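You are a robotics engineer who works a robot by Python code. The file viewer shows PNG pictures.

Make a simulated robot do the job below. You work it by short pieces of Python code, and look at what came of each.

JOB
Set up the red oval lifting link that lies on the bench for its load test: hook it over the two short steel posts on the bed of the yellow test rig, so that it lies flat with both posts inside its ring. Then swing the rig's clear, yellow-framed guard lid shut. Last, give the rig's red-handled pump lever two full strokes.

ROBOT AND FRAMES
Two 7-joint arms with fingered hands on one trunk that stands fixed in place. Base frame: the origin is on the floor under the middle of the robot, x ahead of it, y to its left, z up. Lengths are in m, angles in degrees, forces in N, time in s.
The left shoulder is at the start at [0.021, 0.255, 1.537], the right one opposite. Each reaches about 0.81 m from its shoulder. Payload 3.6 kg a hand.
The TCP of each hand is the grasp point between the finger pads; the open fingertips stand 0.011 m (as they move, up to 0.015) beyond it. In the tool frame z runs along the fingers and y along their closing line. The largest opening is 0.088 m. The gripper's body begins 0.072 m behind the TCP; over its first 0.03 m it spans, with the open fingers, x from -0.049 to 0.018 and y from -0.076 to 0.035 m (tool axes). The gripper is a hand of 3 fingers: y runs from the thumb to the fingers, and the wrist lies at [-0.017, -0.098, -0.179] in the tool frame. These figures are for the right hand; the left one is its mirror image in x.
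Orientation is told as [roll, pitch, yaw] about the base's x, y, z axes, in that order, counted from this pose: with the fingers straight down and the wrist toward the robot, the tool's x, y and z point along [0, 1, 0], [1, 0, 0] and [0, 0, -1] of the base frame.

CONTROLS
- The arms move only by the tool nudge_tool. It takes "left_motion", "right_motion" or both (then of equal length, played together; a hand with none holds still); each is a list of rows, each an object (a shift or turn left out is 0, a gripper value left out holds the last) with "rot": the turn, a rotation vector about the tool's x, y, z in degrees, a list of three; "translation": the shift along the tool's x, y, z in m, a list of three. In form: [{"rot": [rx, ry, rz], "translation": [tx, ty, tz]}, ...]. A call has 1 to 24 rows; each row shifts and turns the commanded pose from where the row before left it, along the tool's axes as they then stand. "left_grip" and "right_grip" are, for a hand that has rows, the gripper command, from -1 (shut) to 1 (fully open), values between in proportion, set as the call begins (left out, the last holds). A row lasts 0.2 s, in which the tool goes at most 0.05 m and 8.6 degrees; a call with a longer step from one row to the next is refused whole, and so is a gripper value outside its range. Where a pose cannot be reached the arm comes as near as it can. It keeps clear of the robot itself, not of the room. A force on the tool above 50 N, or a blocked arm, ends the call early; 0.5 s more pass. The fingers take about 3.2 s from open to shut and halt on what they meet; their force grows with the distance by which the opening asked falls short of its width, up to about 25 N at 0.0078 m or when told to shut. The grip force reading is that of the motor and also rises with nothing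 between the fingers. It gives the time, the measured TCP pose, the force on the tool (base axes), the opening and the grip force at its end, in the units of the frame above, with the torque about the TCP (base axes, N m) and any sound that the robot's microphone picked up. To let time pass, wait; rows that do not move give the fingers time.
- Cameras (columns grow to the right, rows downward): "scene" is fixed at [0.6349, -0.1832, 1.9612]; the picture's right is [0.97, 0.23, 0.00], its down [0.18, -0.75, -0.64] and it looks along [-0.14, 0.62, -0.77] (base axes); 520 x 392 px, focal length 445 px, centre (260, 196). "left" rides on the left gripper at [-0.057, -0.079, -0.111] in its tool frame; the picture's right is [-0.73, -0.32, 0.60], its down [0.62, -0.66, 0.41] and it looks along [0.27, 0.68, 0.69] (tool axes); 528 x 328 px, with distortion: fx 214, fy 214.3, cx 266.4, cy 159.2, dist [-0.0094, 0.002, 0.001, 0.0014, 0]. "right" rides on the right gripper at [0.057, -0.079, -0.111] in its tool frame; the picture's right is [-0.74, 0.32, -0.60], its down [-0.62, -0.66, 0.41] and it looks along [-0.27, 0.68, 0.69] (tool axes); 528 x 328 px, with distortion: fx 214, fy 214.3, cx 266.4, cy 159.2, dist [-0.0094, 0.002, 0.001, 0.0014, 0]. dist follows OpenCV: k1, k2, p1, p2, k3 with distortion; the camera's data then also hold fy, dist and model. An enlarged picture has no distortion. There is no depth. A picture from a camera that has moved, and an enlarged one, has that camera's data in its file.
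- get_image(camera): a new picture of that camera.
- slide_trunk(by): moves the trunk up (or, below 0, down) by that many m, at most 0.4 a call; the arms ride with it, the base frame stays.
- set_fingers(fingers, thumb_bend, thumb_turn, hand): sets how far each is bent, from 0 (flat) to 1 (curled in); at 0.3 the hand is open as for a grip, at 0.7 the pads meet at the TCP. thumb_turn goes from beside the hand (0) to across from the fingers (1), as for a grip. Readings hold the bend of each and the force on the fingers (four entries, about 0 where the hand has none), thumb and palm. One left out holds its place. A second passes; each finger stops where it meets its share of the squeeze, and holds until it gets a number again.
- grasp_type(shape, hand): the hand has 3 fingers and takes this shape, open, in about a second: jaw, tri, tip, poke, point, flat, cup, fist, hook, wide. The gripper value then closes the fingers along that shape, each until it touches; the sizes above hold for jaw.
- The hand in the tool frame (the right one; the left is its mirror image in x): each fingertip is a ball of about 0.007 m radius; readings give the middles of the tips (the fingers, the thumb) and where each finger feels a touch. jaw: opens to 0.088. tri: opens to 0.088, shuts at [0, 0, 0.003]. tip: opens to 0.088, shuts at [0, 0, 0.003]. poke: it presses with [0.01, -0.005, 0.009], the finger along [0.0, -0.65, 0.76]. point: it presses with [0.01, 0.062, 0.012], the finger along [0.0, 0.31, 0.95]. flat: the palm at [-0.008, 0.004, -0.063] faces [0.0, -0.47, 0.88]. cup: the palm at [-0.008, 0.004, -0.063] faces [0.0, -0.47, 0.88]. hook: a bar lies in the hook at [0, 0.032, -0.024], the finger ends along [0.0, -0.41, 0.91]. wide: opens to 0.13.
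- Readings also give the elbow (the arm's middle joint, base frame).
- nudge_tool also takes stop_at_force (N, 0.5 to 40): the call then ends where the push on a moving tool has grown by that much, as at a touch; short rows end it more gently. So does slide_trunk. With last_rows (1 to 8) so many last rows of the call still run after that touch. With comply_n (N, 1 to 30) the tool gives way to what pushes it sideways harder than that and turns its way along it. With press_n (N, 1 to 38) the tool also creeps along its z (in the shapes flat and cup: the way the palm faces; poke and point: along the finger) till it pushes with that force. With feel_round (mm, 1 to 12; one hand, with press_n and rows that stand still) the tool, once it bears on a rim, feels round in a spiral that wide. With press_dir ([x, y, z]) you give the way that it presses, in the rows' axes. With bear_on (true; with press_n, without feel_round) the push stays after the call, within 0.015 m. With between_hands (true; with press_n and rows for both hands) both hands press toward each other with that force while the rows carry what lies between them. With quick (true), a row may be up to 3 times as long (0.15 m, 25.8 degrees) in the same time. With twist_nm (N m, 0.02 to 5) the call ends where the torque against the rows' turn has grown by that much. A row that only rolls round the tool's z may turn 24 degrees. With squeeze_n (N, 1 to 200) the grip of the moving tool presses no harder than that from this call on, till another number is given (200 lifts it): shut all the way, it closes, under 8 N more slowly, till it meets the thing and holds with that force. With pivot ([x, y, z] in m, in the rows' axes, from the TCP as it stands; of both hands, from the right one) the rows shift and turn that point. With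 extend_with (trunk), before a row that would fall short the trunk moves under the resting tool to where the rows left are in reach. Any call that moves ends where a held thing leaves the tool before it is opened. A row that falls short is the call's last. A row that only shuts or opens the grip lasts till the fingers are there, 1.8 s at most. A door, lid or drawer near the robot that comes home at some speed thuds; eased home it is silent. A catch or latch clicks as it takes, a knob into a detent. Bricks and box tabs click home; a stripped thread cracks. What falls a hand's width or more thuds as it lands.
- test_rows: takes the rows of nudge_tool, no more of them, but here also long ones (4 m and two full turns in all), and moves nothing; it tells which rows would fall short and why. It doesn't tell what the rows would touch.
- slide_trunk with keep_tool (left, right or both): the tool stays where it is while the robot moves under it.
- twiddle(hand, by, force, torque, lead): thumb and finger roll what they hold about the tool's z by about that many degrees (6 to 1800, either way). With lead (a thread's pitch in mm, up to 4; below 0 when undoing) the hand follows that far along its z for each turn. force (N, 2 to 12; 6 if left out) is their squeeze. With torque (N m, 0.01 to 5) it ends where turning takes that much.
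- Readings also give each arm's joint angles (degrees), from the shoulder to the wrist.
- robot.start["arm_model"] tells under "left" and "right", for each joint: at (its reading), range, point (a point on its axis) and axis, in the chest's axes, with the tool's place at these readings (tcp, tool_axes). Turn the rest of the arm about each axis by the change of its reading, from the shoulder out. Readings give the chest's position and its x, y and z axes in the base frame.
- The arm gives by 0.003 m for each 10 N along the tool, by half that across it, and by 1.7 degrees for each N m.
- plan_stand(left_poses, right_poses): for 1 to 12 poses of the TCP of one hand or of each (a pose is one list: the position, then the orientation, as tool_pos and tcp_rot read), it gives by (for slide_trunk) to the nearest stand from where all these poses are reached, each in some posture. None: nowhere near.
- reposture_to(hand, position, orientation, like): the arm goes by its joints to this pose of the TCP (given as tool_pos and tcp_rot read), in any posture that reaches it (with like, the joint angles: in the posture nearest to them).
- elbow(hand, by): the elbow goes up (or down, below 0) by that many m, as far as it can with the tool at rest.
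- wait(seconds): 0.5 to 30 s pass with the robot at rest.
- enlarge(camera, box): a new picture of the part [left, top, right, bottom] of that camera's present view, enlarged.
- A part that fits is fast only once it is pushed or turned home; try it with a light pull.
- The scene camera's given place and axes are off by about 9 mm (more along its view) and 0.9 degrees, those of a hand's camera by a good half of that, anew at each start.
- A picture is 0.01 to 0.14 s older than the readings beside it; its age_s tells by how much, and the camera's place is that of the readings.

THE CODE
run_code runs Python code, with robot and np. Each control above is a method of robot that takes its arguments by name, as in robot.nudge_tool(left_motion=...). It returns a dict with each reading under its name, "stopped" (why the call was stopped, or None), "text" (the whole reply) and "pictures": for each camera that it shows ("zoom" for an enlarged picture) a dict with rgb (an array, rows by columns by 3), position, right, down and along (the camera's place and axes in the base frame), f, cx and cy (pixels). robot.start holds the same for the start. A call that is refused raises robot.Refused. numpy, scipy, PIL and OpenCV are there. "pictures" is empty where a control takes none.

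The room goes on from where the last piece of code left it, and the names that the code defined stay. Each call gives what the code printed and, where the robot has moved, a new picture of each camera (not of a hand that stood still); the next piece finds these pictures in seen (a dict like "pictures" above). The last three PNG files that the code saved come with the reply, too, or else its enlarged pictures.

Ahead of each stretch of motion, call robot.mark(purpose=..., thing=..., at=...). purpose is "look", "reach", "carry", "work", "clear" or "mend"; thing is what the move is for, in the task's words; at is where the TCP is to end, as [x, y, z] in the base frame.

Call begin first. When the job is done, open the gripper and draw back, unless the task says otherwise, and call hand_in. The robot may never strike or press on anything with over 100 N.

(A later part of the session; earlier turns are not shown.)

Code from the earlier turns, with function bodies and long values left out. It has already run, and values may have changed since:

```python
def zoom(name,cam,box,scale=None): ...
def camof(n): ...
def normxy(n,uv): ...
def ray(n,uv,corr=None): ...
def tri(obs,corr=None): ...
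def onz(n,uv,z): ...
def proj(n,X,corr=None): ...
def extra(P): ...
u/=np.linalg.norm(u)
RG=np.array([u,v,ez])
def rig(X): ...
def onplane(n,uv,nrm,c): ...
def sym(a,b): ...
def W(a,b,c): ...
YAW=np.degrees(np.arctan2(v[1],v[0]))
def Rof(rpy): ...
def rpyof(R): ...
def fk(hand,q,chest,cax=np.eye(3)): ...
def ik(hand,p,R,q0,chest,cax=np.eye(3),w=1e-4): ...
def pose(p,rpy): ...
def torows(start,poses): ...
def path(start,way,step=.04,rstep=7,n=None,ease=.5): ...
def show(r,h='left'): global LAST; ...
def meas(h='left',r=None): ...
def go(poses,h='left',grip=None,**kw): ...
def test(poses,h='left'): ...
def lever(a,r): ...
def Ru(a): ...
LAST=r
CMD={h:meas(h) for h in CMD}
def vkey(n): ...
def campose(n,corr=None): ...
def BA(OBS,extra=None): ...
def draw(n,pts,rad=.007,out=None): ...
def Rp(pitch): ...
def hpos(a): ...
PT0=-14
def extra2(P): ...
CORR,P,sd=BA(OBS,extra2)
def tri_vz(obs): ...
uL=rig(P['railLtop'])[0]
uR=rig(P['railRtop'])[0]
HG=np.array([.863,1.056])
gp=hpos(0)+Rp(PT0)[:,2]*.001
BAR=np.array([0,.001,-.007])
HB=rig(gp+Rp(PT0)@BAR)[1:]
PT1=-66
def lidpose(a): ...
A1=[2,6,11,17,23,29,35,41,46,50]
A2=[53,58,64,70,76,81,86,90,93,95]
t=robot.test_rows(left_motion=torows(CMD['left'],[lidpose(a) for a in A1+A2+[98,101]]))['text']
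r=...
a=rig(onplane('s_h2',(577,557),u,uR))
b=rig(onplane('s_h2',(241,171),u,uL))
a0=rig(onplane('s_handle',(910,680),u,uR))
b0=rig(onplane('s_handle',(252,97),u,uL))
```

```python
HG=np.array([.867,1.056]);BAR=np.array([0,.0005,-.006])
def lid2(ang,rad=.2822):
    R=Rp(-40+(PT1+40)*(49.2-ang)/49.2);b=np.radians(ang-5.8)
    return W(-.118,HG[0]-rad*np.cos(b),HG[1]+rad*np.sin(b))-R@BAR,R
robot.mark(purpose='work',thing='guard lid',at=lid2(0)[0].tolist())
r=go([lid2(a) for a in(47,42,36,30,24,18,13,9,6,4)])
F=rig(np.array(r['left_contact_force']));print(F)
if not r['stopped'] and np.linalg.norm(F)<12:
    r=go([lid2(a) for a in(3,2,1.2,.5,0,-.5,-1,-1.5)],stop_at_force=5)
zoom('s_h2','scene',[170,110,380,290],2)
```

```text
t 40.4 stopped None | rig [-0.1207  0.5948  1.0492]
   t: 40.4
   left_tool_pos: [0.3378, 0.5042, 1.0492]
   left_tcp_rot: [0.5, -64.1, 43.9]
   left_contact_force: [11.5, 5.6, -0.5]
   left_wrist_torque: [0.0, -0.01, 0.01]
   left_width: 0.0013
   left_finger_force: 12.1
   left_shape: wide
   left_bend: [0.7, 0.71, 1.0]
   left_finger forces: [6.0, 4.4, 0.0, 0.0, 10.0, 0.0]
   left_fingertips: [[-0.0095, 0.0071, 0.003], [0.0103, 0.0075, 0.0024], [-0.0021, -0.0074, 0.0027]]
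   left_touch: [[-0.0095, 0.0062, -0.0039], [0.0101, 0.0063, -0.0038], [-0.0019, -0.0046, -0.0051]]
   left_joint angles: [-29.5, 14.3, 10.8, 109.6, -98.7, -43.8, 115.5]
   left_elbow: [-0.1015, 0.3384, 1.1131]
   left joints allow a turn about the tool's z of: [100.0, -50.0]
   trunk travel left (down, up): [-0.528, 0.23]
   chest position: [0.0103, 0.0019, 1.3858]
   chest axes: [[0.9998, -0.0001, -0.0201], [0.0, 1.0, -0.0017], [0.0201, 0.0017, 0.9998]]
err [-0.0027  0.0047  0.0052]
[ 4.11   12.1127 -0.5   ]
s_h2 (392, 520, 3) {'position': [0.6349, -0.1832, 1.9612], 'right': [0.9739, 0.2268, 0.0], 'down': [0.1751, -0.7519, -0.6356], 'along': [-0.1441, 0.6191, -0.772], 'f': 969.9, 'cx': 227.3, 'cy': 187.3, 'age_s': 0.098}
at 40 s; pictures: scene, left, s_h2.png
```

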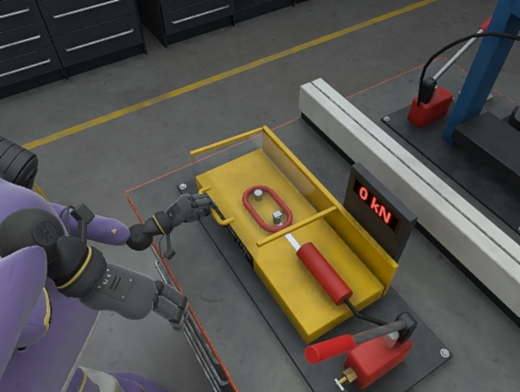

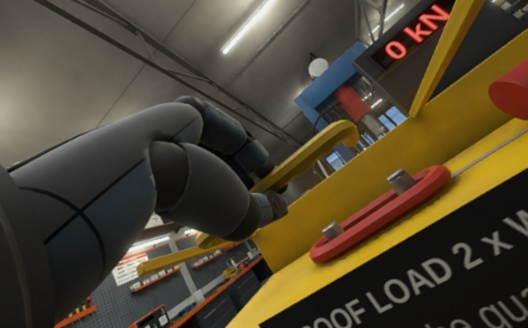

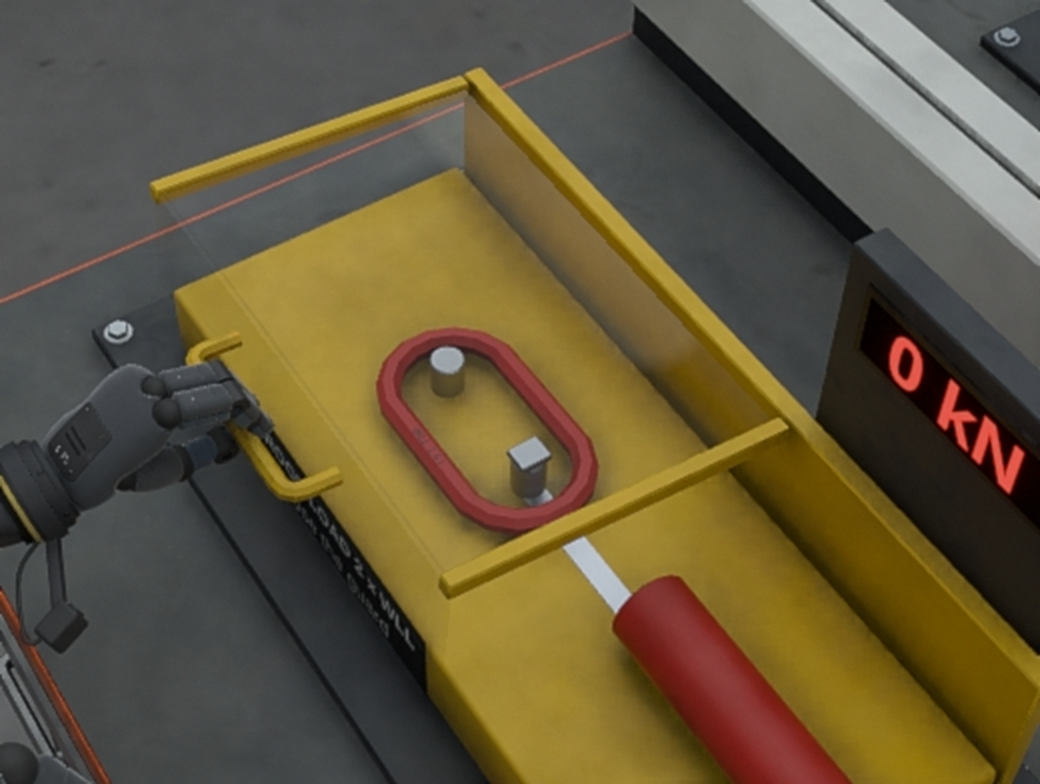

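```python
r=go([lid2(3,.280),lid2(2,.2783)])
F=rig(np.array(r['left_contact_force']));print(F)
if not r['stopped'] and np.linalg.norm(F)<9:
    r=go([lid2(a,.278) for a in(1.2,.5,0,-.5,-1,-1.5,-2,-2.5)],stop_at_force=5)
    print(rig(np.array(r['left_contact_force'])))
zoom('s_h2','scene',[170,110,380,290],2)
zoom('l_h4','left',[130,60,528,328],2)
```

```text
t 41.1 stopped None | rig [-0.1204  0.5963  1.0398]
   t: 41.1
   left_tool_pos: [0.3391, 0.505, 1.0398]
   left_tcp_rot: [-0.4, -65.0, 44.4]
   left_contact_force: [8.5, 1.8, 0.1]
   left_wrist_torque: [0.0, 0.0, 0.05]
   left_width: 0.0013
   left_finger_force: 12.0
   left_shape: wide
   left_bend: [0.71, 0.71, 1.0]
   left_finger forces: [5.4, 3.5, 0.0, 0.0, 9.2, 0.1]
   left_fingertips: [[-0.0098, 0.0059, 0.0031], [0.0102, 0.006, 0.0031], [-0.002, -0.0052, 0.0014]]
   left_touch: [[-0.0098, 0.0056, -0.0041], [0.0083, 0.0061, -0.0053], [-0.0022, -0.004, -0.006]]
   left_joint angles: [-28.8, 15.3, 9.7, 106.4, -101.4, -45.6, 119.7]
   left_elbow: [-0.0977, 0.3402, 1.112]
   left joints allow a turn about the tool's z of: [100.0, -50.0]
   trunk travel left (down, up): [-0.528, 0.23]
   chest position: [0.0096, 0.0021, 1.3843]
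   chest axes: [[0.9998, 0.0, -0.0197], [0.0, 1.0, -0.0012], [0.0197, 0.0012, 0.9998]]
err [-0.0024  0.0017  0.0052]
[4.7003 7.3073 0.1   ]
t 43.4 stopped stopped in row 8 (left hand): the force on the tool changed by as much as was asked; the commanded pose now lies on the row's line, as far along as the tool got | rig [-0.1195  0.5987  1.025 ]
   t: 43.4
   left_tool_pos: [0.3415, 0.5061, 1.025]
   left_tcp_rot: [-0.5, -67.8, 44.6]
   left_contact_force: [5.3, -1.3, 0.7]
   left_wrist_torque: [0.02, -0.02, 0.04]
   left_width: 0.0
   left_finger_force: 11.9
   left_shape: wide
   left_bend: [0.72, 0.71, 1.0]
   left_finger forces: [5.0, 3.7, 0.0, 0.1, 8.7, 0.0]
   left_fingertips: [[-0.0099, 0.0041, 0.0022], [0.0101, 0.0042, 0.0015], [-0.0002, -0.0058, 0.0022]]
   left_touch: [[-0.0093, 0.0041, -0.0053], [0.0097, 0.0043, -0.0052], [-0.0012, -0.0044, -0.0069]]
   left_joint angles: [-26.7, 16.8, 7.2, 100.1, -106.7, -50.4, 126.3]
   left_elbow: [-0.0859, 0.3457, 1.1083]
   left joints allow a turn about the tool's z of: [260.0, -60.0]
   trunk travel left (down, up): [-0.528, 0.229]
   chest position: [0.0092, 0.0016, 1.3842]
   chest axes: [[0.9998, -0.0001, -0.0193], [0.0001, 1.0, -0.0009], [0.0193, 0.0009, 0.9998]]
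   stopped in row 8 (left hand): the force on the tool changed by as much as was asked; the commanded pose now lies on the row's line, as far along as the tool got
err [-0.0015  0.0015  0.0119]
[4.6524 2.8523 0.7   ]
s_h2 (392, 520, 3) {'position': [0.6349, -0.1832, 1.9612], 'right': [0.9739, 0.2268, 0.0], 'down': [0.1751, -0.7519, -0.6356], 'along': [-0.1441, 0.6191, -0.772], 'f': 969.9, 'cx': 227.3, 'cy': 187.3, 'age_s': 0.094}
l_h4 (328, 528, 3) {'position': [0.2859, 0.3747, 0.9933], 'right': [0.824, -0.2246, -0.5202], 'down': [-0.3422, 0.5345, -0.7729], 'along': [0.4516, 0.8148, 0.3636], 'f': 260.3, 'cx': 193.2, 'cy': 121.8, 'age_s': 0.025}
at 43 s; pictures: scene, left, s_h2.png, l_h4.png
```

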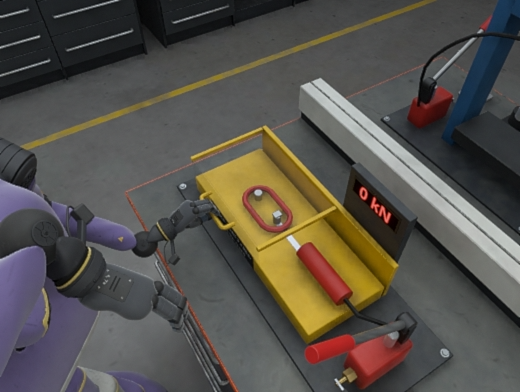

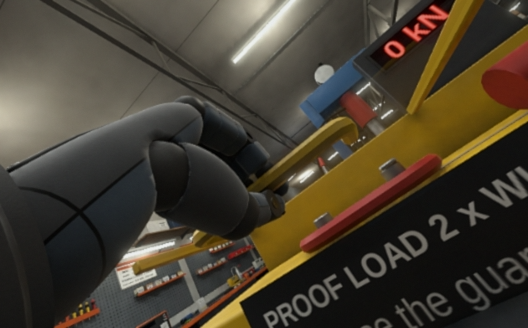

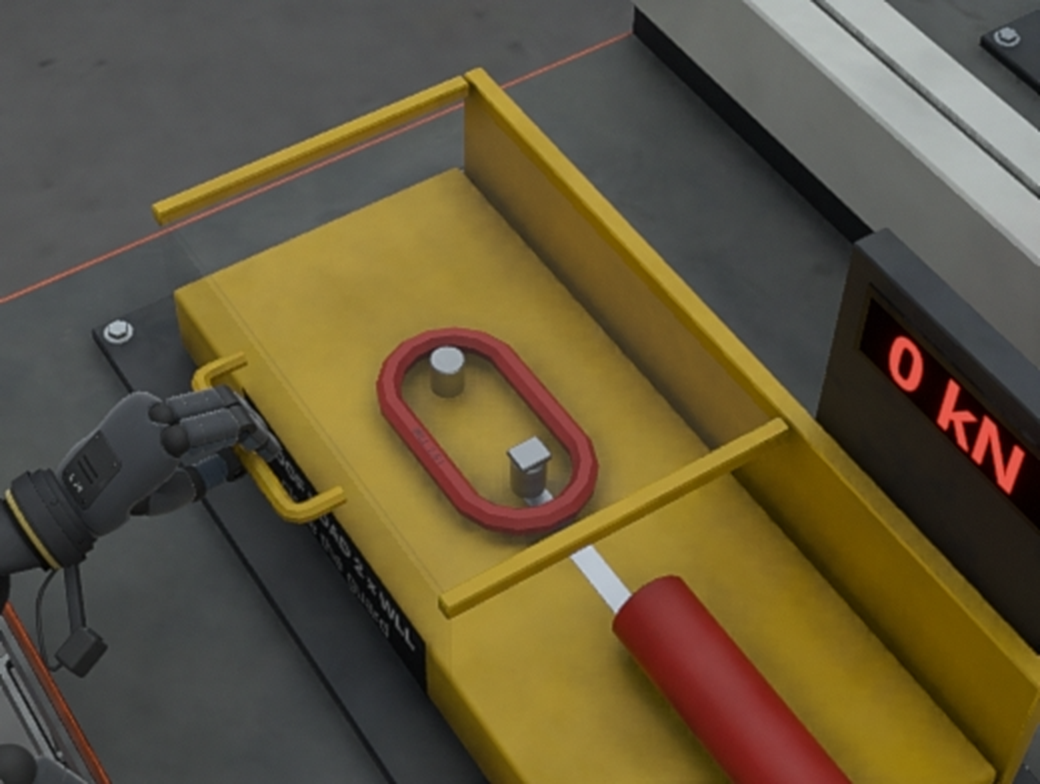

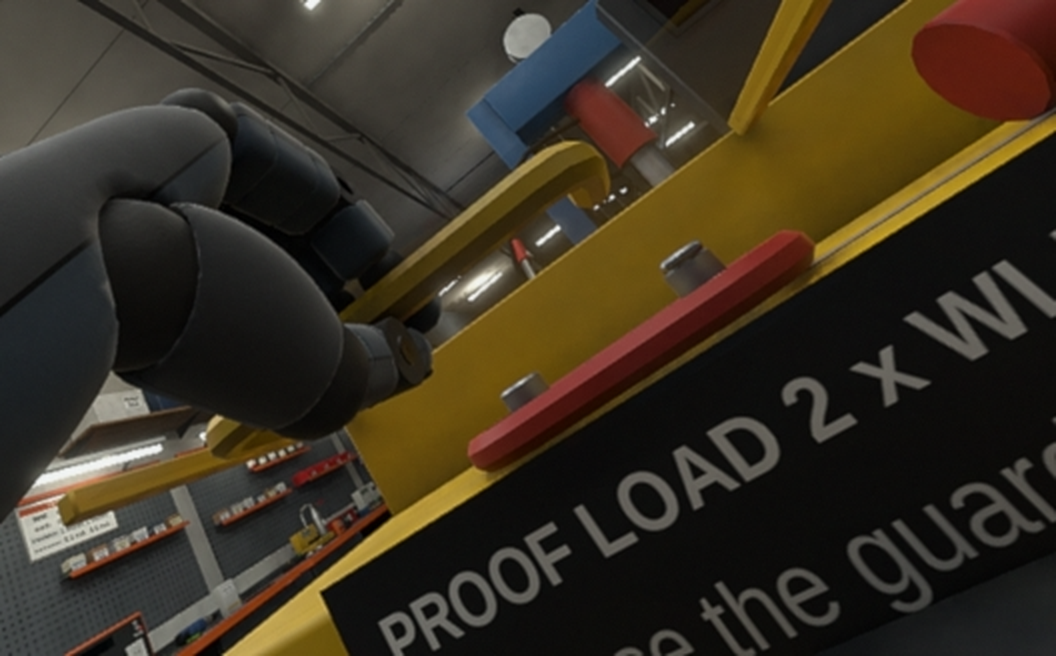

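```python
for x in(rig(onplane('s_h2',(445,606),u,uR)),rig(onplane('s_h2',(157,214),u,uL))):print(x,np.linalg.norm(x[1:]-HG),np.degrees(np.arctan2(x[2]-HG[1],HG[0]-x[1])))
zoom('r_pump2','right',[150,35,285,150],2)
zoom('r_piv','right',[165,45,225,100],2)
root=tri([('s_pump',(832,283)),('l_pump',(329,368)),('r_pump',(440,122))])[0]
gs=tri([('s_pump',(437,415)),('l_pump',(570,104)),('r_pump',(608,275))])[0]
print(rig(root),rig(gs),rig(P['leverEnd']))
d=P['leverEnd']-root;d/=np.linalg.norm(d);print(rig(d),np.degrees(np.arcsin(d[2])))
piv=root-d*.016
print(rig(piv),np.linalg.norm(P['leverEnd']-piv),np.linalg.norm(gs-piv))
for n in('r_pump2','r_piv','s_pump'):draw(n,[root,gs,P['leverEnd'],piv+u*.017,piv-u*.017],.016)
```

```text
[0.0643 0.6257 1.0555] 0.2413391548395659 -0.10758678275889877
[-0.3047  0.6244  1.0556] 0.24261646712557944 -0.08680637355053031
r_pump2 (328, 528, 3) {'position': [0.3331, 0.1012, 1.5036], 'right': [0.3203, -0.733, 0.6002], 'down': [-0.6663, -0.6247, -0.4073], 'along': [0.6735, -0.2694, -0.6883], 'f': 606.1, 'cx': 404.0, 'cy': 354.5, 'age_s': 0.055}
r_piv (328, 528, 3) {'position': [0.3331, 0.1012, 1.5036], 'right': [0.3203, -0.733, 0.6002], 'down': [-0.6663, -0.6247, -0.4073], 'along': [0.6735, -0.2694, -0.6883], 'f': 1263.3, 'cx': 688.4, 'cy': 678.5, 'age_s': 0.055}
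[0.4044 0.7736 1.0893] [0.4053 0.6063 1.2167] [0.4063 0.5191 1.2807]
[ 0.0061 -0.7991  0.6012] 36.953653049171514
[0.4043 0.7864 1.0797] 0.3344294312589451 0.22632217030033414
at 43 s; pictures: r_pump2.png, r_piv.png, s_pump.png
```

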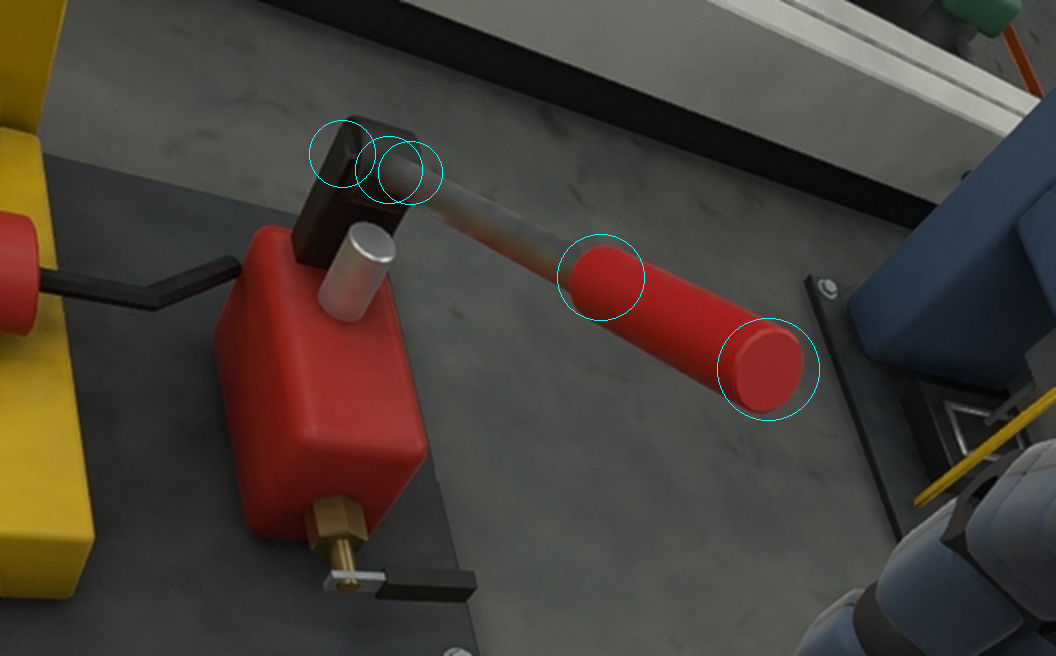

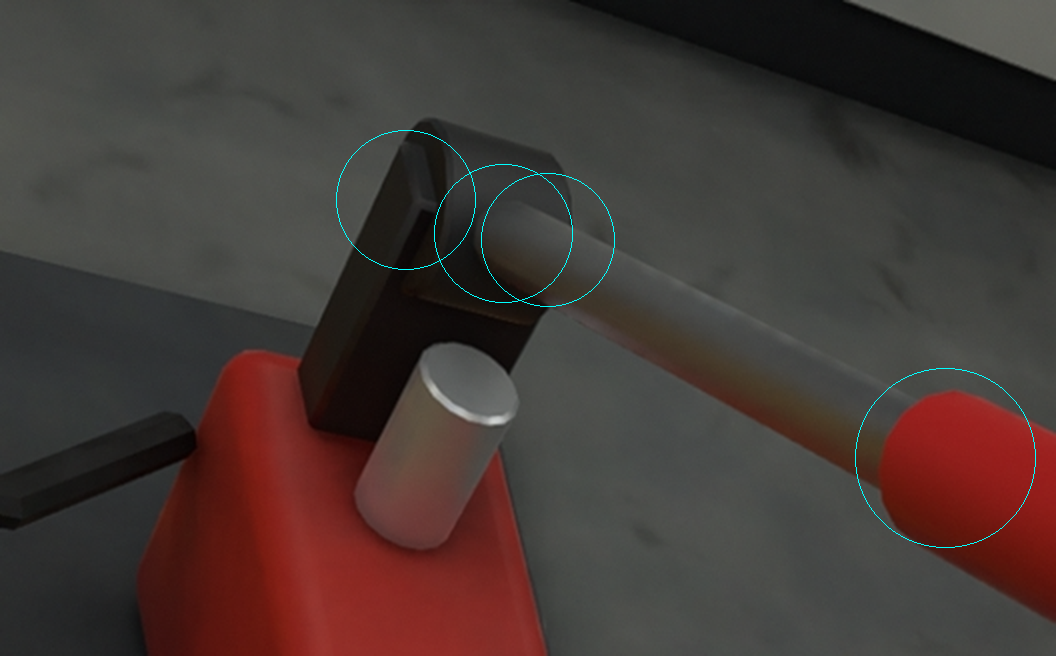

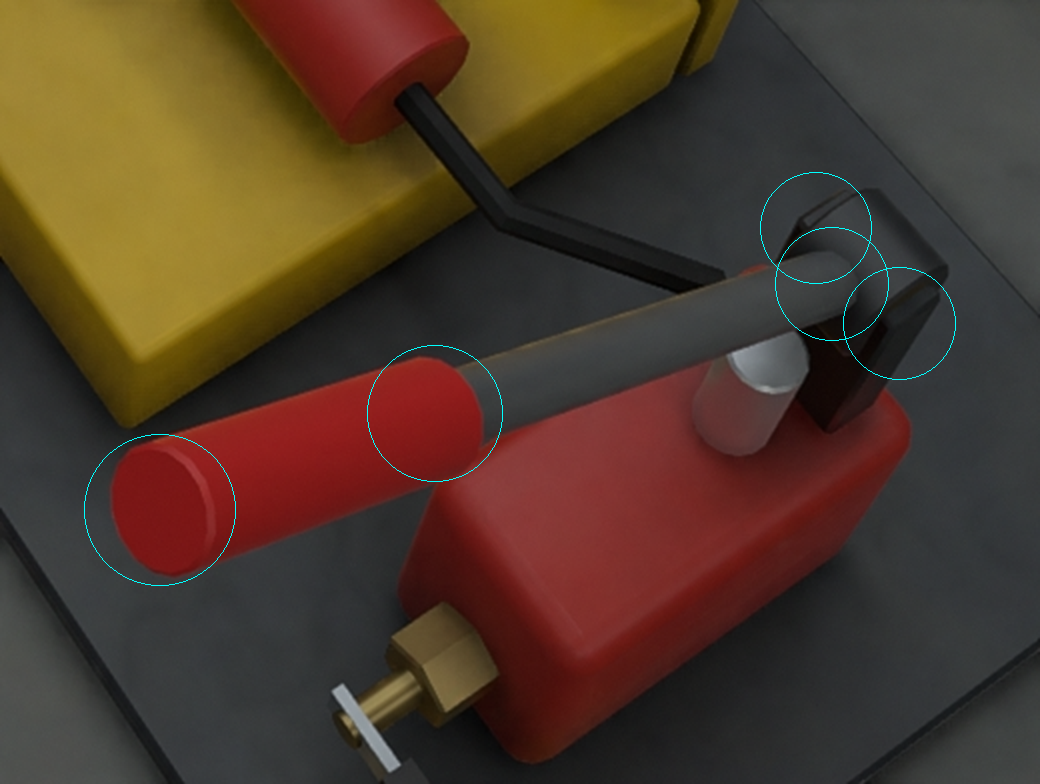

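```python
PV=np.array([.405,.7868,1.0794]);LA0=37.0;RGRIP=.285;PP=-35
HOLD=np.array([0,.005,-.046])
def pump(a,gap=0,r_=None):
    R=Ru(-a)@Rof([0,PP,YAW-90]);return lever(a,r_ or RGRIP)-R@(HOLD+[0,0,gap]),R
print(RG@pump(37)[1],rig(pump(37)[0]),rig(pump(37,.09)[0]),rpyof(pump(37)[1]))
p,R=CMD['left'];back=(p-R[:,2]*.04,R)
ch=np.array(LAST['chest position']);cax=LAST['chest axes']
qb,e=ik('left',*back,np.array(LAST['left_joint angles']),ch,cax);print(qb.round(),rig(back[0]))
for like in([50,10,-10,70,60,-80,-10],[50,20,-30,80,60,-80,10],[50,10,-10,70,-120,80,160]):
    q1,e=ik('left',*pump(37,.09),np.array(like,float),ch,cax);print(q1.round(0),e)
    for t in np.linspace(0,1,9):
        p_,R_,pts=fk('left',qb+(q1-qb)*t,ch,cax);print('  ',rig(p_),rpyof(R_).round(0),'wrist',rig(pts[5]),'elbow',pts[3])
ps=path(CMD['left'],[back,(W(.0,.545,1.15),Rof([0,-58,25])),(W(.22,.575,1.29),Rof([-22,-40,-8])),pump(37,.09)],n=16)
print(len(ps));test(ps+[pump(a) for a in(37,25,12,0,-10)])
q=np.array(LAST['left_joint angles'])
for p_,R_ in ps+[pump(a) for a in(37,25,12,0,-10)]:
    q,e=ik('left',p_,R_,q,ch,cax);print(rig(p_),q.round(0),round(e,3))
```

```text
[[ 0.      0.8192  0.5736]
 [ 0.7986  0.3452 -0.493 ]
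 [-0.6018  0.4581 -0.6542]] [0.4273 0.5348 1.2185] [0.3757 0.5792 1.2774] [-42.6116 -27.2632 -22.4428]
[ -32.   14.    7.  107. -107.  -51.  123.] [-0.1199  0.5617  1.0401]
[ 64.   7.  -0.  46.  69. -69. -24.] 3.557682451323532e-05
   [-0.1199  0.5617  1.0401] [ -1. -68.  45.] wrist [-0.1386  0.3593  1.0171] elbow [-0.1136  0.3341  1.1161]
   [-0.1145  0.6083  0.9904] [ -2. -55.  57.] wrist [-0.0937  0.406   1.0134] elbow [-0.0551  0.3289  1.0917]
   [-0.0798  0.6387  0.943 ] [  1. -38.  60.] wrist [-0.0459  0.4533  1.0226] elbow [0.0075 0.3238 1.0799]
   [-0.0146  0.6544  0.9129] [  1. -21.  56.] wrist [0.003  0.4993 1.0452] elbow [0.0715 0.3186 1.0816]
   [0.0735 0.6572 0.9136] [-3. -5. 47.] wrist [0.051  0.5422 1.0813] elbow [0.1339 0.3133 1.0966]
   [0.1709 0.6493 0.953 ] [-13.   4.  31.] wrist [0.0959 0.58   1.1302] elbow [0.1919 0.3081 1.1245]
   [0.262  0.6324 1.0314] [-26.   4.  11.] wrist [0.1357 0.611  1.1908] elbow [0.2431 0.3028 1.1639]
   [0.3334 0.6084 1.1429] [-37.  -8.  -7.] wrist [0.1685 0.6337 1.2614] elbow [0.2849 0.2975 1.2134]
   [0.3757 0.5792 1.2774] [-43. -27. -22.] wrist [0.1929 0.6469 1.3396] elbow [0.3155 0.2922 1.2706]
[ 64.  11. -11.  46.  79. -65. -22.] 5.888005939835635e-05
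   [-0.1199  0.5617  1.0401] [ -1. -68.  45.] wrist [-0.1386  0.3593  1.0171] elbow [-0.1136  0.3341  1.1161]
   [-0.1044  0.6056  0.9855] [ -3. -54.  56.] wrist [-0.0901  0.4033  1.0126] elbow [-0.0546  0.3311  1.0921]
   [-0.0595  0.6335  0.9368] [ -1. -37.  57.] wrist [-0.039   0.4484  1.0214] elbow [0.0084 0.3281 1.0809]
   [0.0122 0.6466 0.9092] [ -1. -20.  52.] wrist [0.0122 0.4928 1.0441] elbow [0.0723 0.3251 1.0832]
   [0.101 0.647 0.914] [-6. -5. 42.] wrist [0.0613 0.5347 1.0804] elbow [0.1345 0.3221 1.0988]
   [0.1936 0.6375 0.9566] [-15.   3.  26.] wrist [0.106  0.5726 1.1297] elbow [0.1921 0.319  1.1271]
   [0.2766 0.6213 1.0357] [-27.   2.   8.] wrist [0.144  0.6047 1.1906] elbow [0.2427 0.316  1.1669]
   [0.3396 0.601  1.1455] [-37.  -9.  -9.] wrist [0.1735 0.6299 1.2613] elbow [0.2838 0.3129 1.2164]
   [0.3757 0.5792 1.2774] [-43. -27. -22.] wrist [0.1929 0.6469 1.3396] elbow [0.3138 0.3099 1.2735]
[  64.    7.    0.   46. -111.   69.  156.] 3.032262656534064e-05
   [-0.1199  0.5617  1.0401] [ -1. -68.  45.] wrist [-0.1386  0.3593  1.0171] elbow [-0.1136  0.3341  1.1161]
   [-0.0357  0.6023  1.0199] [-10. -62.  42.] wrist [-0.094   0.4063  1.0135] elbow [-0.0551  0.3288  1.0916]
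   [0.0513 0.6334 1.015 ] [-19. -57.  37.] wrist [-0.0463  0.4537  1.0227] elbow [0.0076 0.3235 1.0799]
   [0.1366 0.6531 1.0264] [-26. -52.  31.] wrist [0.0024 0.4999 1.0453] elbow [0.0715 0.3181 1.0815]
   [0.2154 0.6604 1.0539] [-32. -47.  22.] wrist [0.0503 0.5428 1.0813] elbow [0.134  0.3127 1.0965]
   [0.2825 0.6551 1.0956] [-36. -42.  13.] wrist [0.0952 0.5806 1.1302] elbow [0.1921 0.3073 1.1244]
   [0.3336 0.6383 1.1491] [-40. -37.   2.] wrist [0.1351 0.6115 1.1908] elbow [0.2432 0.3019 1.1639]
   [0.3653 0.612  1.2108] [-42. -33. -10.] wrist [0.1682 0.6341 1.2613] elbow [0.2851 0.2965 1.2134]
   [0.3757 0.5792 1.2774] [-43. -27. -22.] wrist [0.1929 0.647  1.3396] elbow [0.3157 0.291  1.2707]
19
every row is in reach
left fingertips at the last pose, as now bent (base frame): [[0.664, 0.05, 0.985], [0.678, 0.064, 0.988], [0.666, 0.064, 0.981]]
[-0.1228  0.5756  1.0324] [ -30.   16.    7.  104. -107.  -51.  125.] 0.0
[-0.116   0.5584  1.044 ] [ -33.   14.    7.  109. -107.  -50.  122.] 0.0
[-0.0974  0.5494  1.0626] [ -34.   14.    6.  115. -103.  -45.  117.] 0.0
[-0.0709  0.545   1.0879] [-34.  14.   6. 122. -95. -39. 107.] 0.0
[-0.0391  0.5443  1.1171] [-32.  17.   5. 129. -79. -38.  92.] 0.0
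[-0.0061  0.545   1.1452] [-28.  24.   1. 134. -63. -42.  78.] 0.0
[0.0247 0.5456 1.1702] [-23.  33.  -1. 137. -47. -46.  71.] 0.0
[0.056  0.5486 1.1975] [-16.  42.  -3. 139. -31. -50.  67.] 0.0
[0.0878 0.5535 1.2251] [ -6.  50.  -5. 138. -15. -51.  65.] 0.0
[0.12   0.5595 1.2504] [  5.  55.  -9. 135.   0. -48.  63.] 0.0
[0.1523 0.5656 1.2709] [ 18.  58. -16. 129.  15. -44.  59.] 0.0
[0.1848 0.571  1.2847] [ 30.  58. -24. 121.  30. -39.  51.] 0.0
[0.2172 0.5748 1.29  ] [ 40.  55. -31. 112.  46. -34.  39.] 0.0
[0.2492 0.577  1.2899] [ 48.  51. -36. 103.  62. -34.  26.] 0.0
[0.28   0.5783 1.2892] [ 53.  44. -37.  92.  75. -36.  13.] 0.0
[0.3089 0.579  1.2875] [ 56.  38. -37.  82.  85. -41.   2.] 0.0
[0.3349 0.5792 1.2847] [ 60.  31. -36.  71.  92. -46.  -7.] 0.0
[0.3574 0.5793 1.2812] [ 64.  25. -34.  59.  97. -51. -15.] 0.0
[0.3757 0.5792 1.2774] [ 68.  19. -33.  46. 100. -55. -22.] 0.0
[0.4273 0.5348 1.2185] [ 65.  11. -34.  40.  99. -48. -29.] 0.0
[0.4273 0.5114 1.1631] [ 57.  12. -38.  51.  93. -40. -33.] 0.0
[0.4273 0.4996 1.099 ] [ 51.  11. -39.  52.  89. -33. -46.] 0.0
[0.4273 0.5018 1.0389] [ 47.   6. -36.  44.  92. -28. -69.] 0.0
[0.4273 0.5132 0.99  ] [  49.   -1.  -23.   26.  102.  -29. -105.] 0.0
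at 43 s; pictures: scene
```

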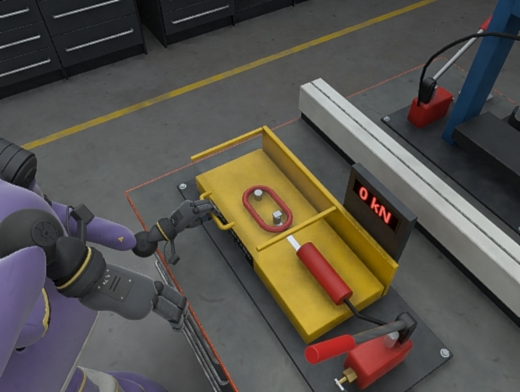

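```python
robot.mark(purpose='clear',thing='guard lid',at=back[0].tolist())
r=go([CMD['left']]*6,grip=-.45)
if r['left_width']>.028:
    robot.mark(purpose='reach',thing='red-handled pump lever',at=pump(37)[0].tolist())
    r=go(ps,grip=.25)
    zoom('l_v1','left',[130,0,528,328],2)
    zoom('r_v1','right',[100,20,300,170],2)
    zoom('s_v1','scene',[170,110,430,392],2)
    for n in('l_v1','r_v1','s_v1'):draw(n,[lever(37,k) for k in(0,.226,.285,.335)],.014)
```

```text
t 46.8 stopped None | rig [-0.1195  0.6012  1.0229]
   t: 46.8
   left_tool_pos: [0.3432, 0.5079, 1.0229]
   left_tcp_rot: [-0.5, -67.8, 44.7]
   left_contact_force: [-0.5, 0.3, 0.9]
   left_mean force: [0.67, -0.18, -0.76]
   left_wrist_torque: [0.0, 0.01, 0.04]
   left_width: 0.0357
   left_finger_force: 0.1
   left_shape: wide
   left_bend: [0.54, 0.53, 1.0]
   left_finger forces: [0.1, 0.0, 0.0, 0.0, 0.0, 0.0]
   left_fingertips: [[-0.0096, 0.0248, 0.0039], [0.01, 0.0252, 0.0032], [0.0, -0.0256, 0.0025]]
   left_joint angles: [-26.3, 17.1, 6.9, 99.2, -106.6, -50.6, 126.6]
   left_elbow: [-0.0827, 0.3489, 1.1075]
   left joints allow a turn about the tool's z of: [260.0, -60.0]
   trunk travel left (down, up): [-0.528, 0.229]
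   chest position: [0.0093, 0.0018, 1.3853]
   chest axes: [[0.9998, 0.0, -0.0185], [0.0, 1.0, -0.0009], [0.0185, 0.0009, 0.9998]]
err [-0.0001  0.0025 -0.0021]
t 51.6 stopped None | rig [0.3748 0.5858 1.2716]
   t: 51.6
   left_tool_pos: [0.68, 0.1457, 1.2716]
   left_tcp_rot: [-43.1, -26.9, -22.0]
   left_contact_force: [0.2, 0.0, 0.5]
   left_wrist_torque: [0.01, -0.01, -0.05]
   left_width: 0.0795
   left_finger_force: 0.1
   left_shape: wide
   left_bend: [0.33, 0.34, 0.98]
   left_finger forces: [0.0, 0.0, 0.0, 0.0, 0.1, 0.0]
   left_fingertips: [[-0.0097, 0.0478, 0.0033], [0.0103, 0.0479, 0.0028], [-0.0001, -0.0477, 0.0013]]
   left_joint angles: [68.5, 21.4, -38.4, 46.5, 105.6, -53.2, -23.1]
   left_elbow: [0.31, 0.3506, 1.293]
   left joints allow a turn about the tool's z of: [10.0, -100.0]
   trunk travel left (down, up): [-0.528, 0.229]
   chest position: [0.0115, 0.001, 1.3845]
   chest axes: [[0.9998, -0.0001, -0.0201], [0.0001, 1.0, -0.0007], [0.0201, 0.0007, 0.9998]]
err [-0.0009  0.0066 -0.0058]
l_v1 (328, 528, 3) {'position': [0.5758, 0.2252, 1.3419], 'right': [-0.6448, -0.7596, -0.0854], 'down': [-0.1801, 0.2595, -0.9488], 'along': [0.7428, -0.5964, -0.3041], 'f': 212.6, 'cx': 254.6, 'cy': 159.8, 'age_s': 0.035}
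r_v1 (328, 528, 3) {'position': [0.3326, 0.1009, 1.5038], 'right': [0.3199, -0.733, 0.6004], 'down': [-0.6658, -0.6247, -0.408], 'along': [0.6741, -0.2692, -0.6878], 'f': 463.3, 'cx': 410.0, 'cy': 304.9, 'age_s': 0.032}
s_v1 (392, 520, 3) {'position': [0.6349, -0.1832, 1.9612], 'right': [0.9739, 0.2268, 0.0], 'down': [0.1751, -0.7519, -0.6356], 'along': [-0.1441, 0.6191, -0.772], 'f': 619.1, 'cx': 204.4, 'cy': 119.5, 'age_s': 0.105}
at 52 s; pictures: scene, left, l_v1.png, r_v1.png, s_v1.png
```

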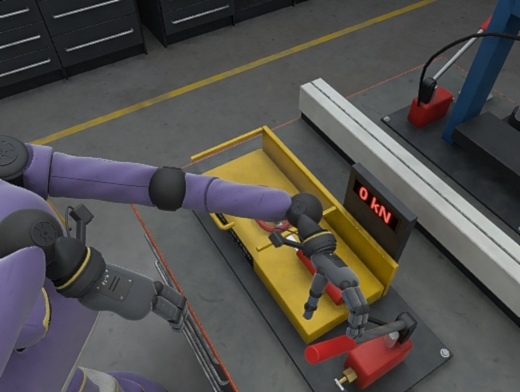

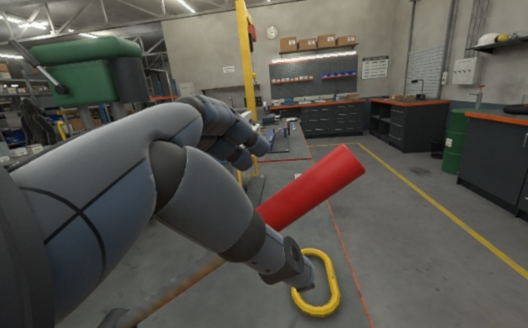

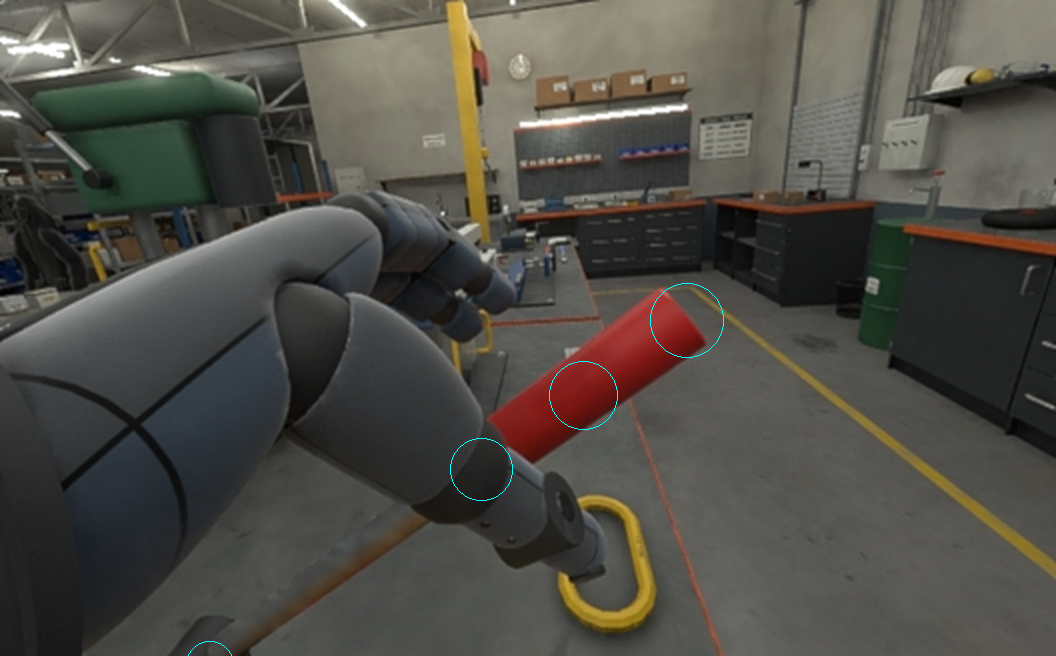

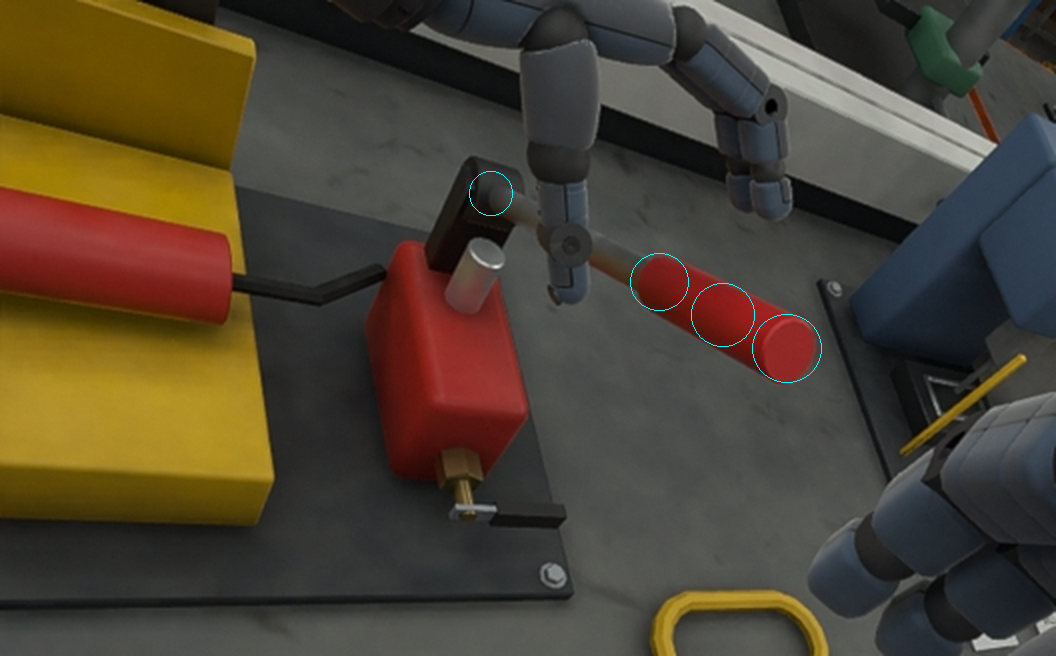

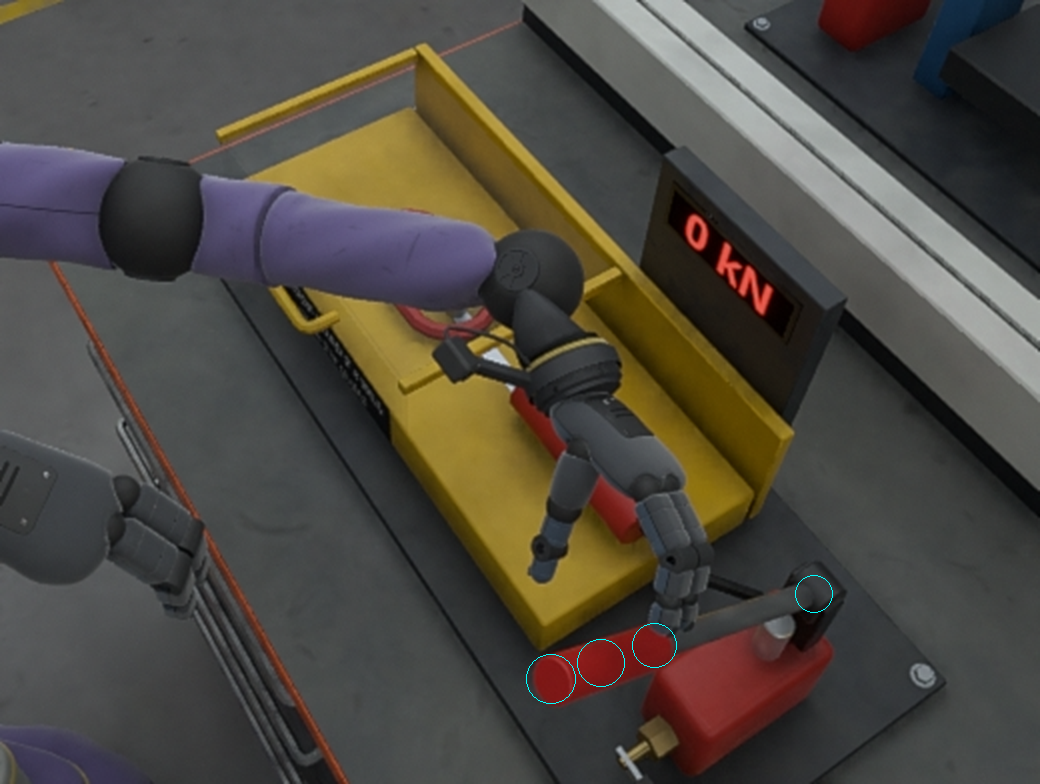

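```python
CMD['left']=meas();p,R=meas()
for uv,x in(((597,58),-.015),((665,65),-.015),((600,85),0),((595,140),0),((588,200),0),((590,285),0),((715,115),.01),((732,205),.01)):
    X=onplane('r_v1',uv,R[:,0],p@R[:,0]+x);print(uv,R.T@(X-p))
robot.mark(purpose='reach',thing='red-handled pump lever',at=pump(37)[0].tolist())
r=go(path(CMD['left'],[pump(37,.05),pump(37,.004)],n=7,ease=.8))
zoom('r_v2','right',[170,40,290,150],2)
zoom('l_v2','left',[130,0,400,260],2)
p,R=meas();print(R.T@(lever(37,RGRIP)-p))
for n in('l_v2','r_v2'):draw(n,[lever(37,k) for k in(0,.285,.335)],.014)
```

```text
(597, 58) [-0.015  -0.0181 -0.0664]
(665, 65) [-0.015   0.007  -0.0567]
(600, 85) [ 0.     -0.0137 -0.0549]
(595, 140) [ 0.     -0.0225 -0.0385]
(588, 200) [ 0.     -0.0331 -0.0199]
(590, 285) [ 0.     -0.0444  0.0102]
(715, 115) [ 0.01    0.0361 -0.0273]
(732, 205) [0.01   0.0338 0.0092]
t 54.2 stopped None | rig [0.426  0.5366 1.2235]
   t: 54.2
   left_tool_pos: [0.6811, 0.0747, 1.2235]
   left_tcp_rot: [-43.0, -27.4, -22.1]
   left_contact_force: [0.0, -0.9, 0.0]
   left_wrist_torque: [0.04, -0.01, 0.0]
   left_width: 0.0795
   left_finger_force: 0.1
   left_shape: wide
   left_bend: [0.33, 0.34, 0.98]
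   left_finger forces: [0.0, 0.0, 0.0, 0.0, 0.1, 0.0]
   left_fingertips: [[-0.0097, 0.0478, 0.0033], [0.0103, 0.0479, 0.0028], [-0.0001, -0.0477, 0.0013]]
   left_joint angles: [64.8, 13.4, -38.9, 44.3, 102.5, -46.1, -25.9]
   left_elbow: [0.3131, 0.3092, 1.2696]
   left joints allow a turn about the tool's z of: [10.0, -100.0]
   trunk travel left (down, up): [-0.528, 0.229]
   chest position: [0.0114, 0.0008, 1.3845]
   chest axes: [[0.9998, 0.0, -0.02], [0.0, 1.0, -0.0005], [0.02, 0.0005, 0.9998]]
err [ 0.0011 -0.0001  0.0023]
r_v2 (328, 528, 3) {'position': [0.3317, 0.1002, 1.5031], 'right': [0.3198, -0.7333, 0.6], 'down': [-0.6661, -0.6244, -0.4081], 'along': [0.6738, -0.2692, -0.6881], 'f': 634.6, 'cx': 373.1, 'cy': 355.7, 'age_s': 0.038}
l_v2 (328, 528, 3) {'position': [0.5765, 0.1526, 1.2932], 'right': [-0.6453, -0.7586, -0.09], 'down': [-0.1739, 0.2606, -0.9497], 'along': [0.7439, -0.5972, -0.3001], 'f': 268.1, 'cx': 266.4, 'cy': 201.5, 'age_s': 0.04}
[ 0.0014  0.0033 -0.0411]
at 54 s; pictures: scene, left, l_v2.png, r_v2.png
```

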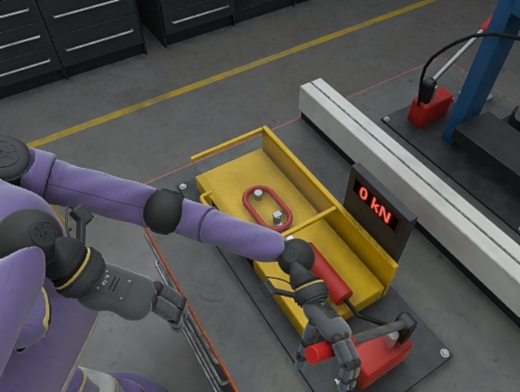

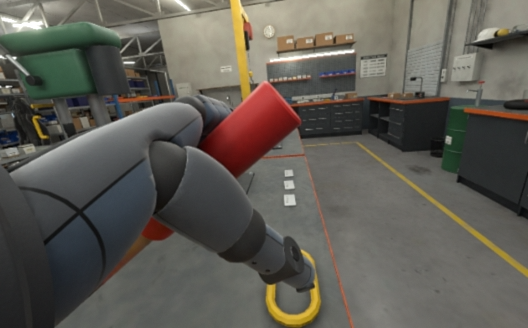

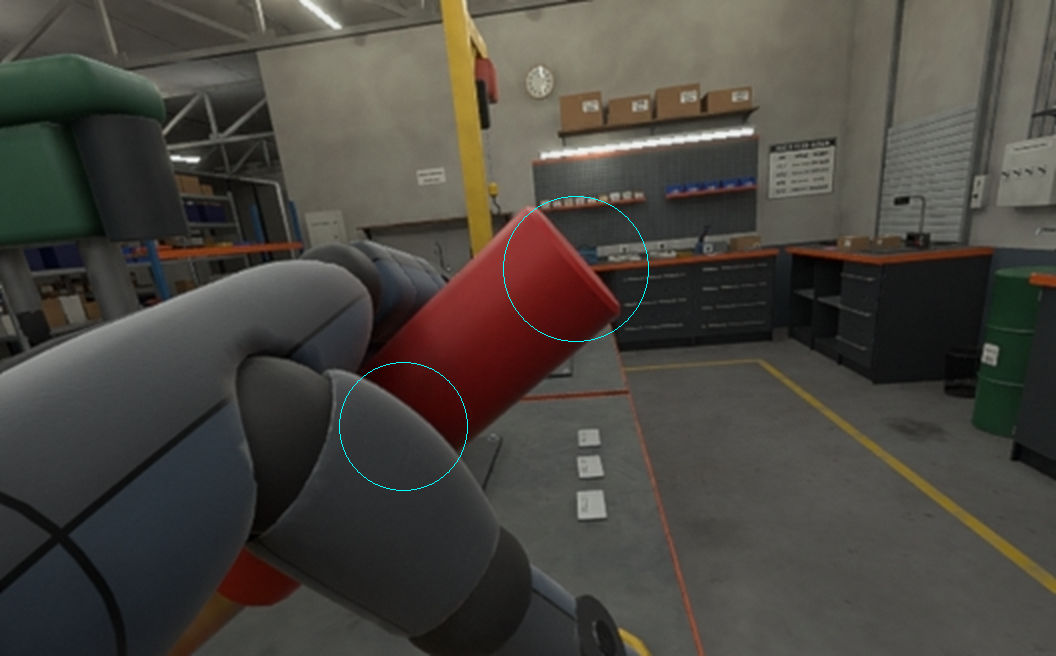

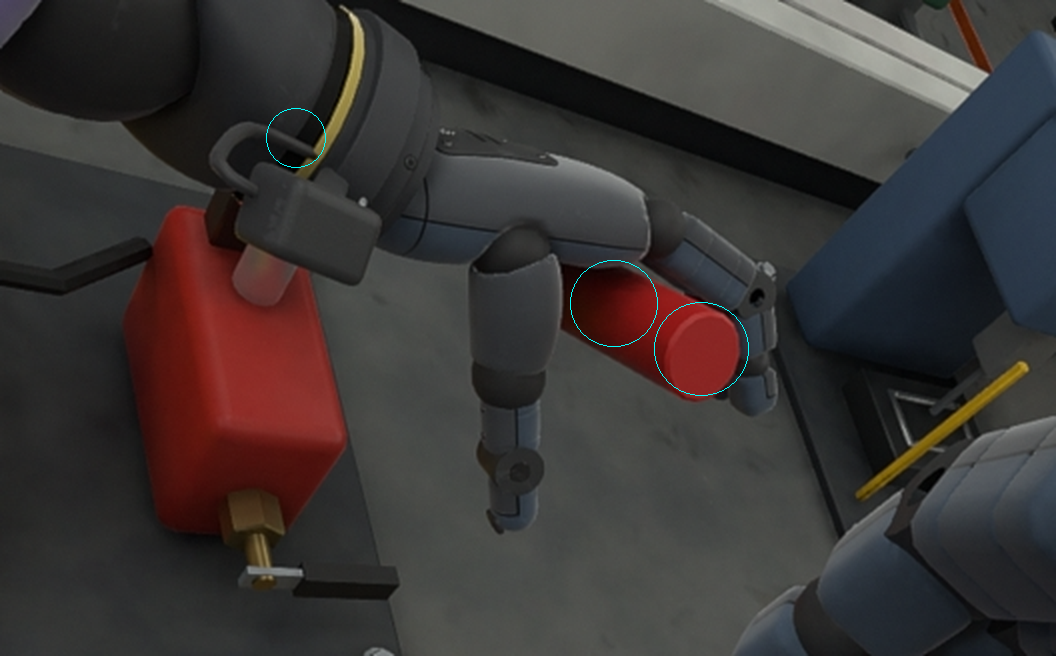

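```python
r=robot.set_fingers(fingers=1.0,hand='left');show(r)
zoom('r_v2','right',[170,40,290,150],2)
```

```text
t 55.5 stopped None | rig [0.426  0.5367 1.2234]
   t: 55.5
   left_tool_pos: [0.6811, 0.0748, 1.2234]
   left_tcp_rot: [-43.0, -27.2, -22.1]
   left_contact_force: [0.0, -0.1, -0.4]
   left_mean force: [0.24, -0.04, 0.01]
   left_wrist_torque: [0.02, 0.02, -0.01]
   left_width: 0.0543
   left_finger_force: 0.1
   left_shape: fingers
   left_bend: [0.58, 0.34, 0.98]
   left_finger forces: [0.0, 0.1, 0.0, 0.0, 0.0, 0.1]
   left_fingertips: [[-0.0101, 0.0217, 0.0029], [0.0101, 0.0217, 0.0031], [-0.0001, -0.0477, 0.0013]]
   left_joint angles: [64.8, 13.4, -38.9, 44.3, 102.5, -46.1, -25.9]
   left_elbow: [0.3131, 0.3092, 1.2696]
   trunk travel left (down, up): [-0.528, 0.229]
   chest position: [0.0114, 0.0008, 1.3845]
   chest axes: [[0.9998, 0.0, -0.0201], [0.0, 1.0, -0.0005], [0.0201, 0.0005, 0.9998]]
r_v2 (328, 528, 3) {'position': [0.3317, 0.1002, 1.5031], 'right': [0.3199, -0.7332, 0.6001], 'down': [-0.666, -0.6245, -0.4081], 'along': [0.6739, -0.2691, -0.6881], 'f': 634.6, 'cx': 373.1, 'cy': 355.7, 'age_s': 0.057}
at 55 s; pictures: scene, left, r_v2.png
```

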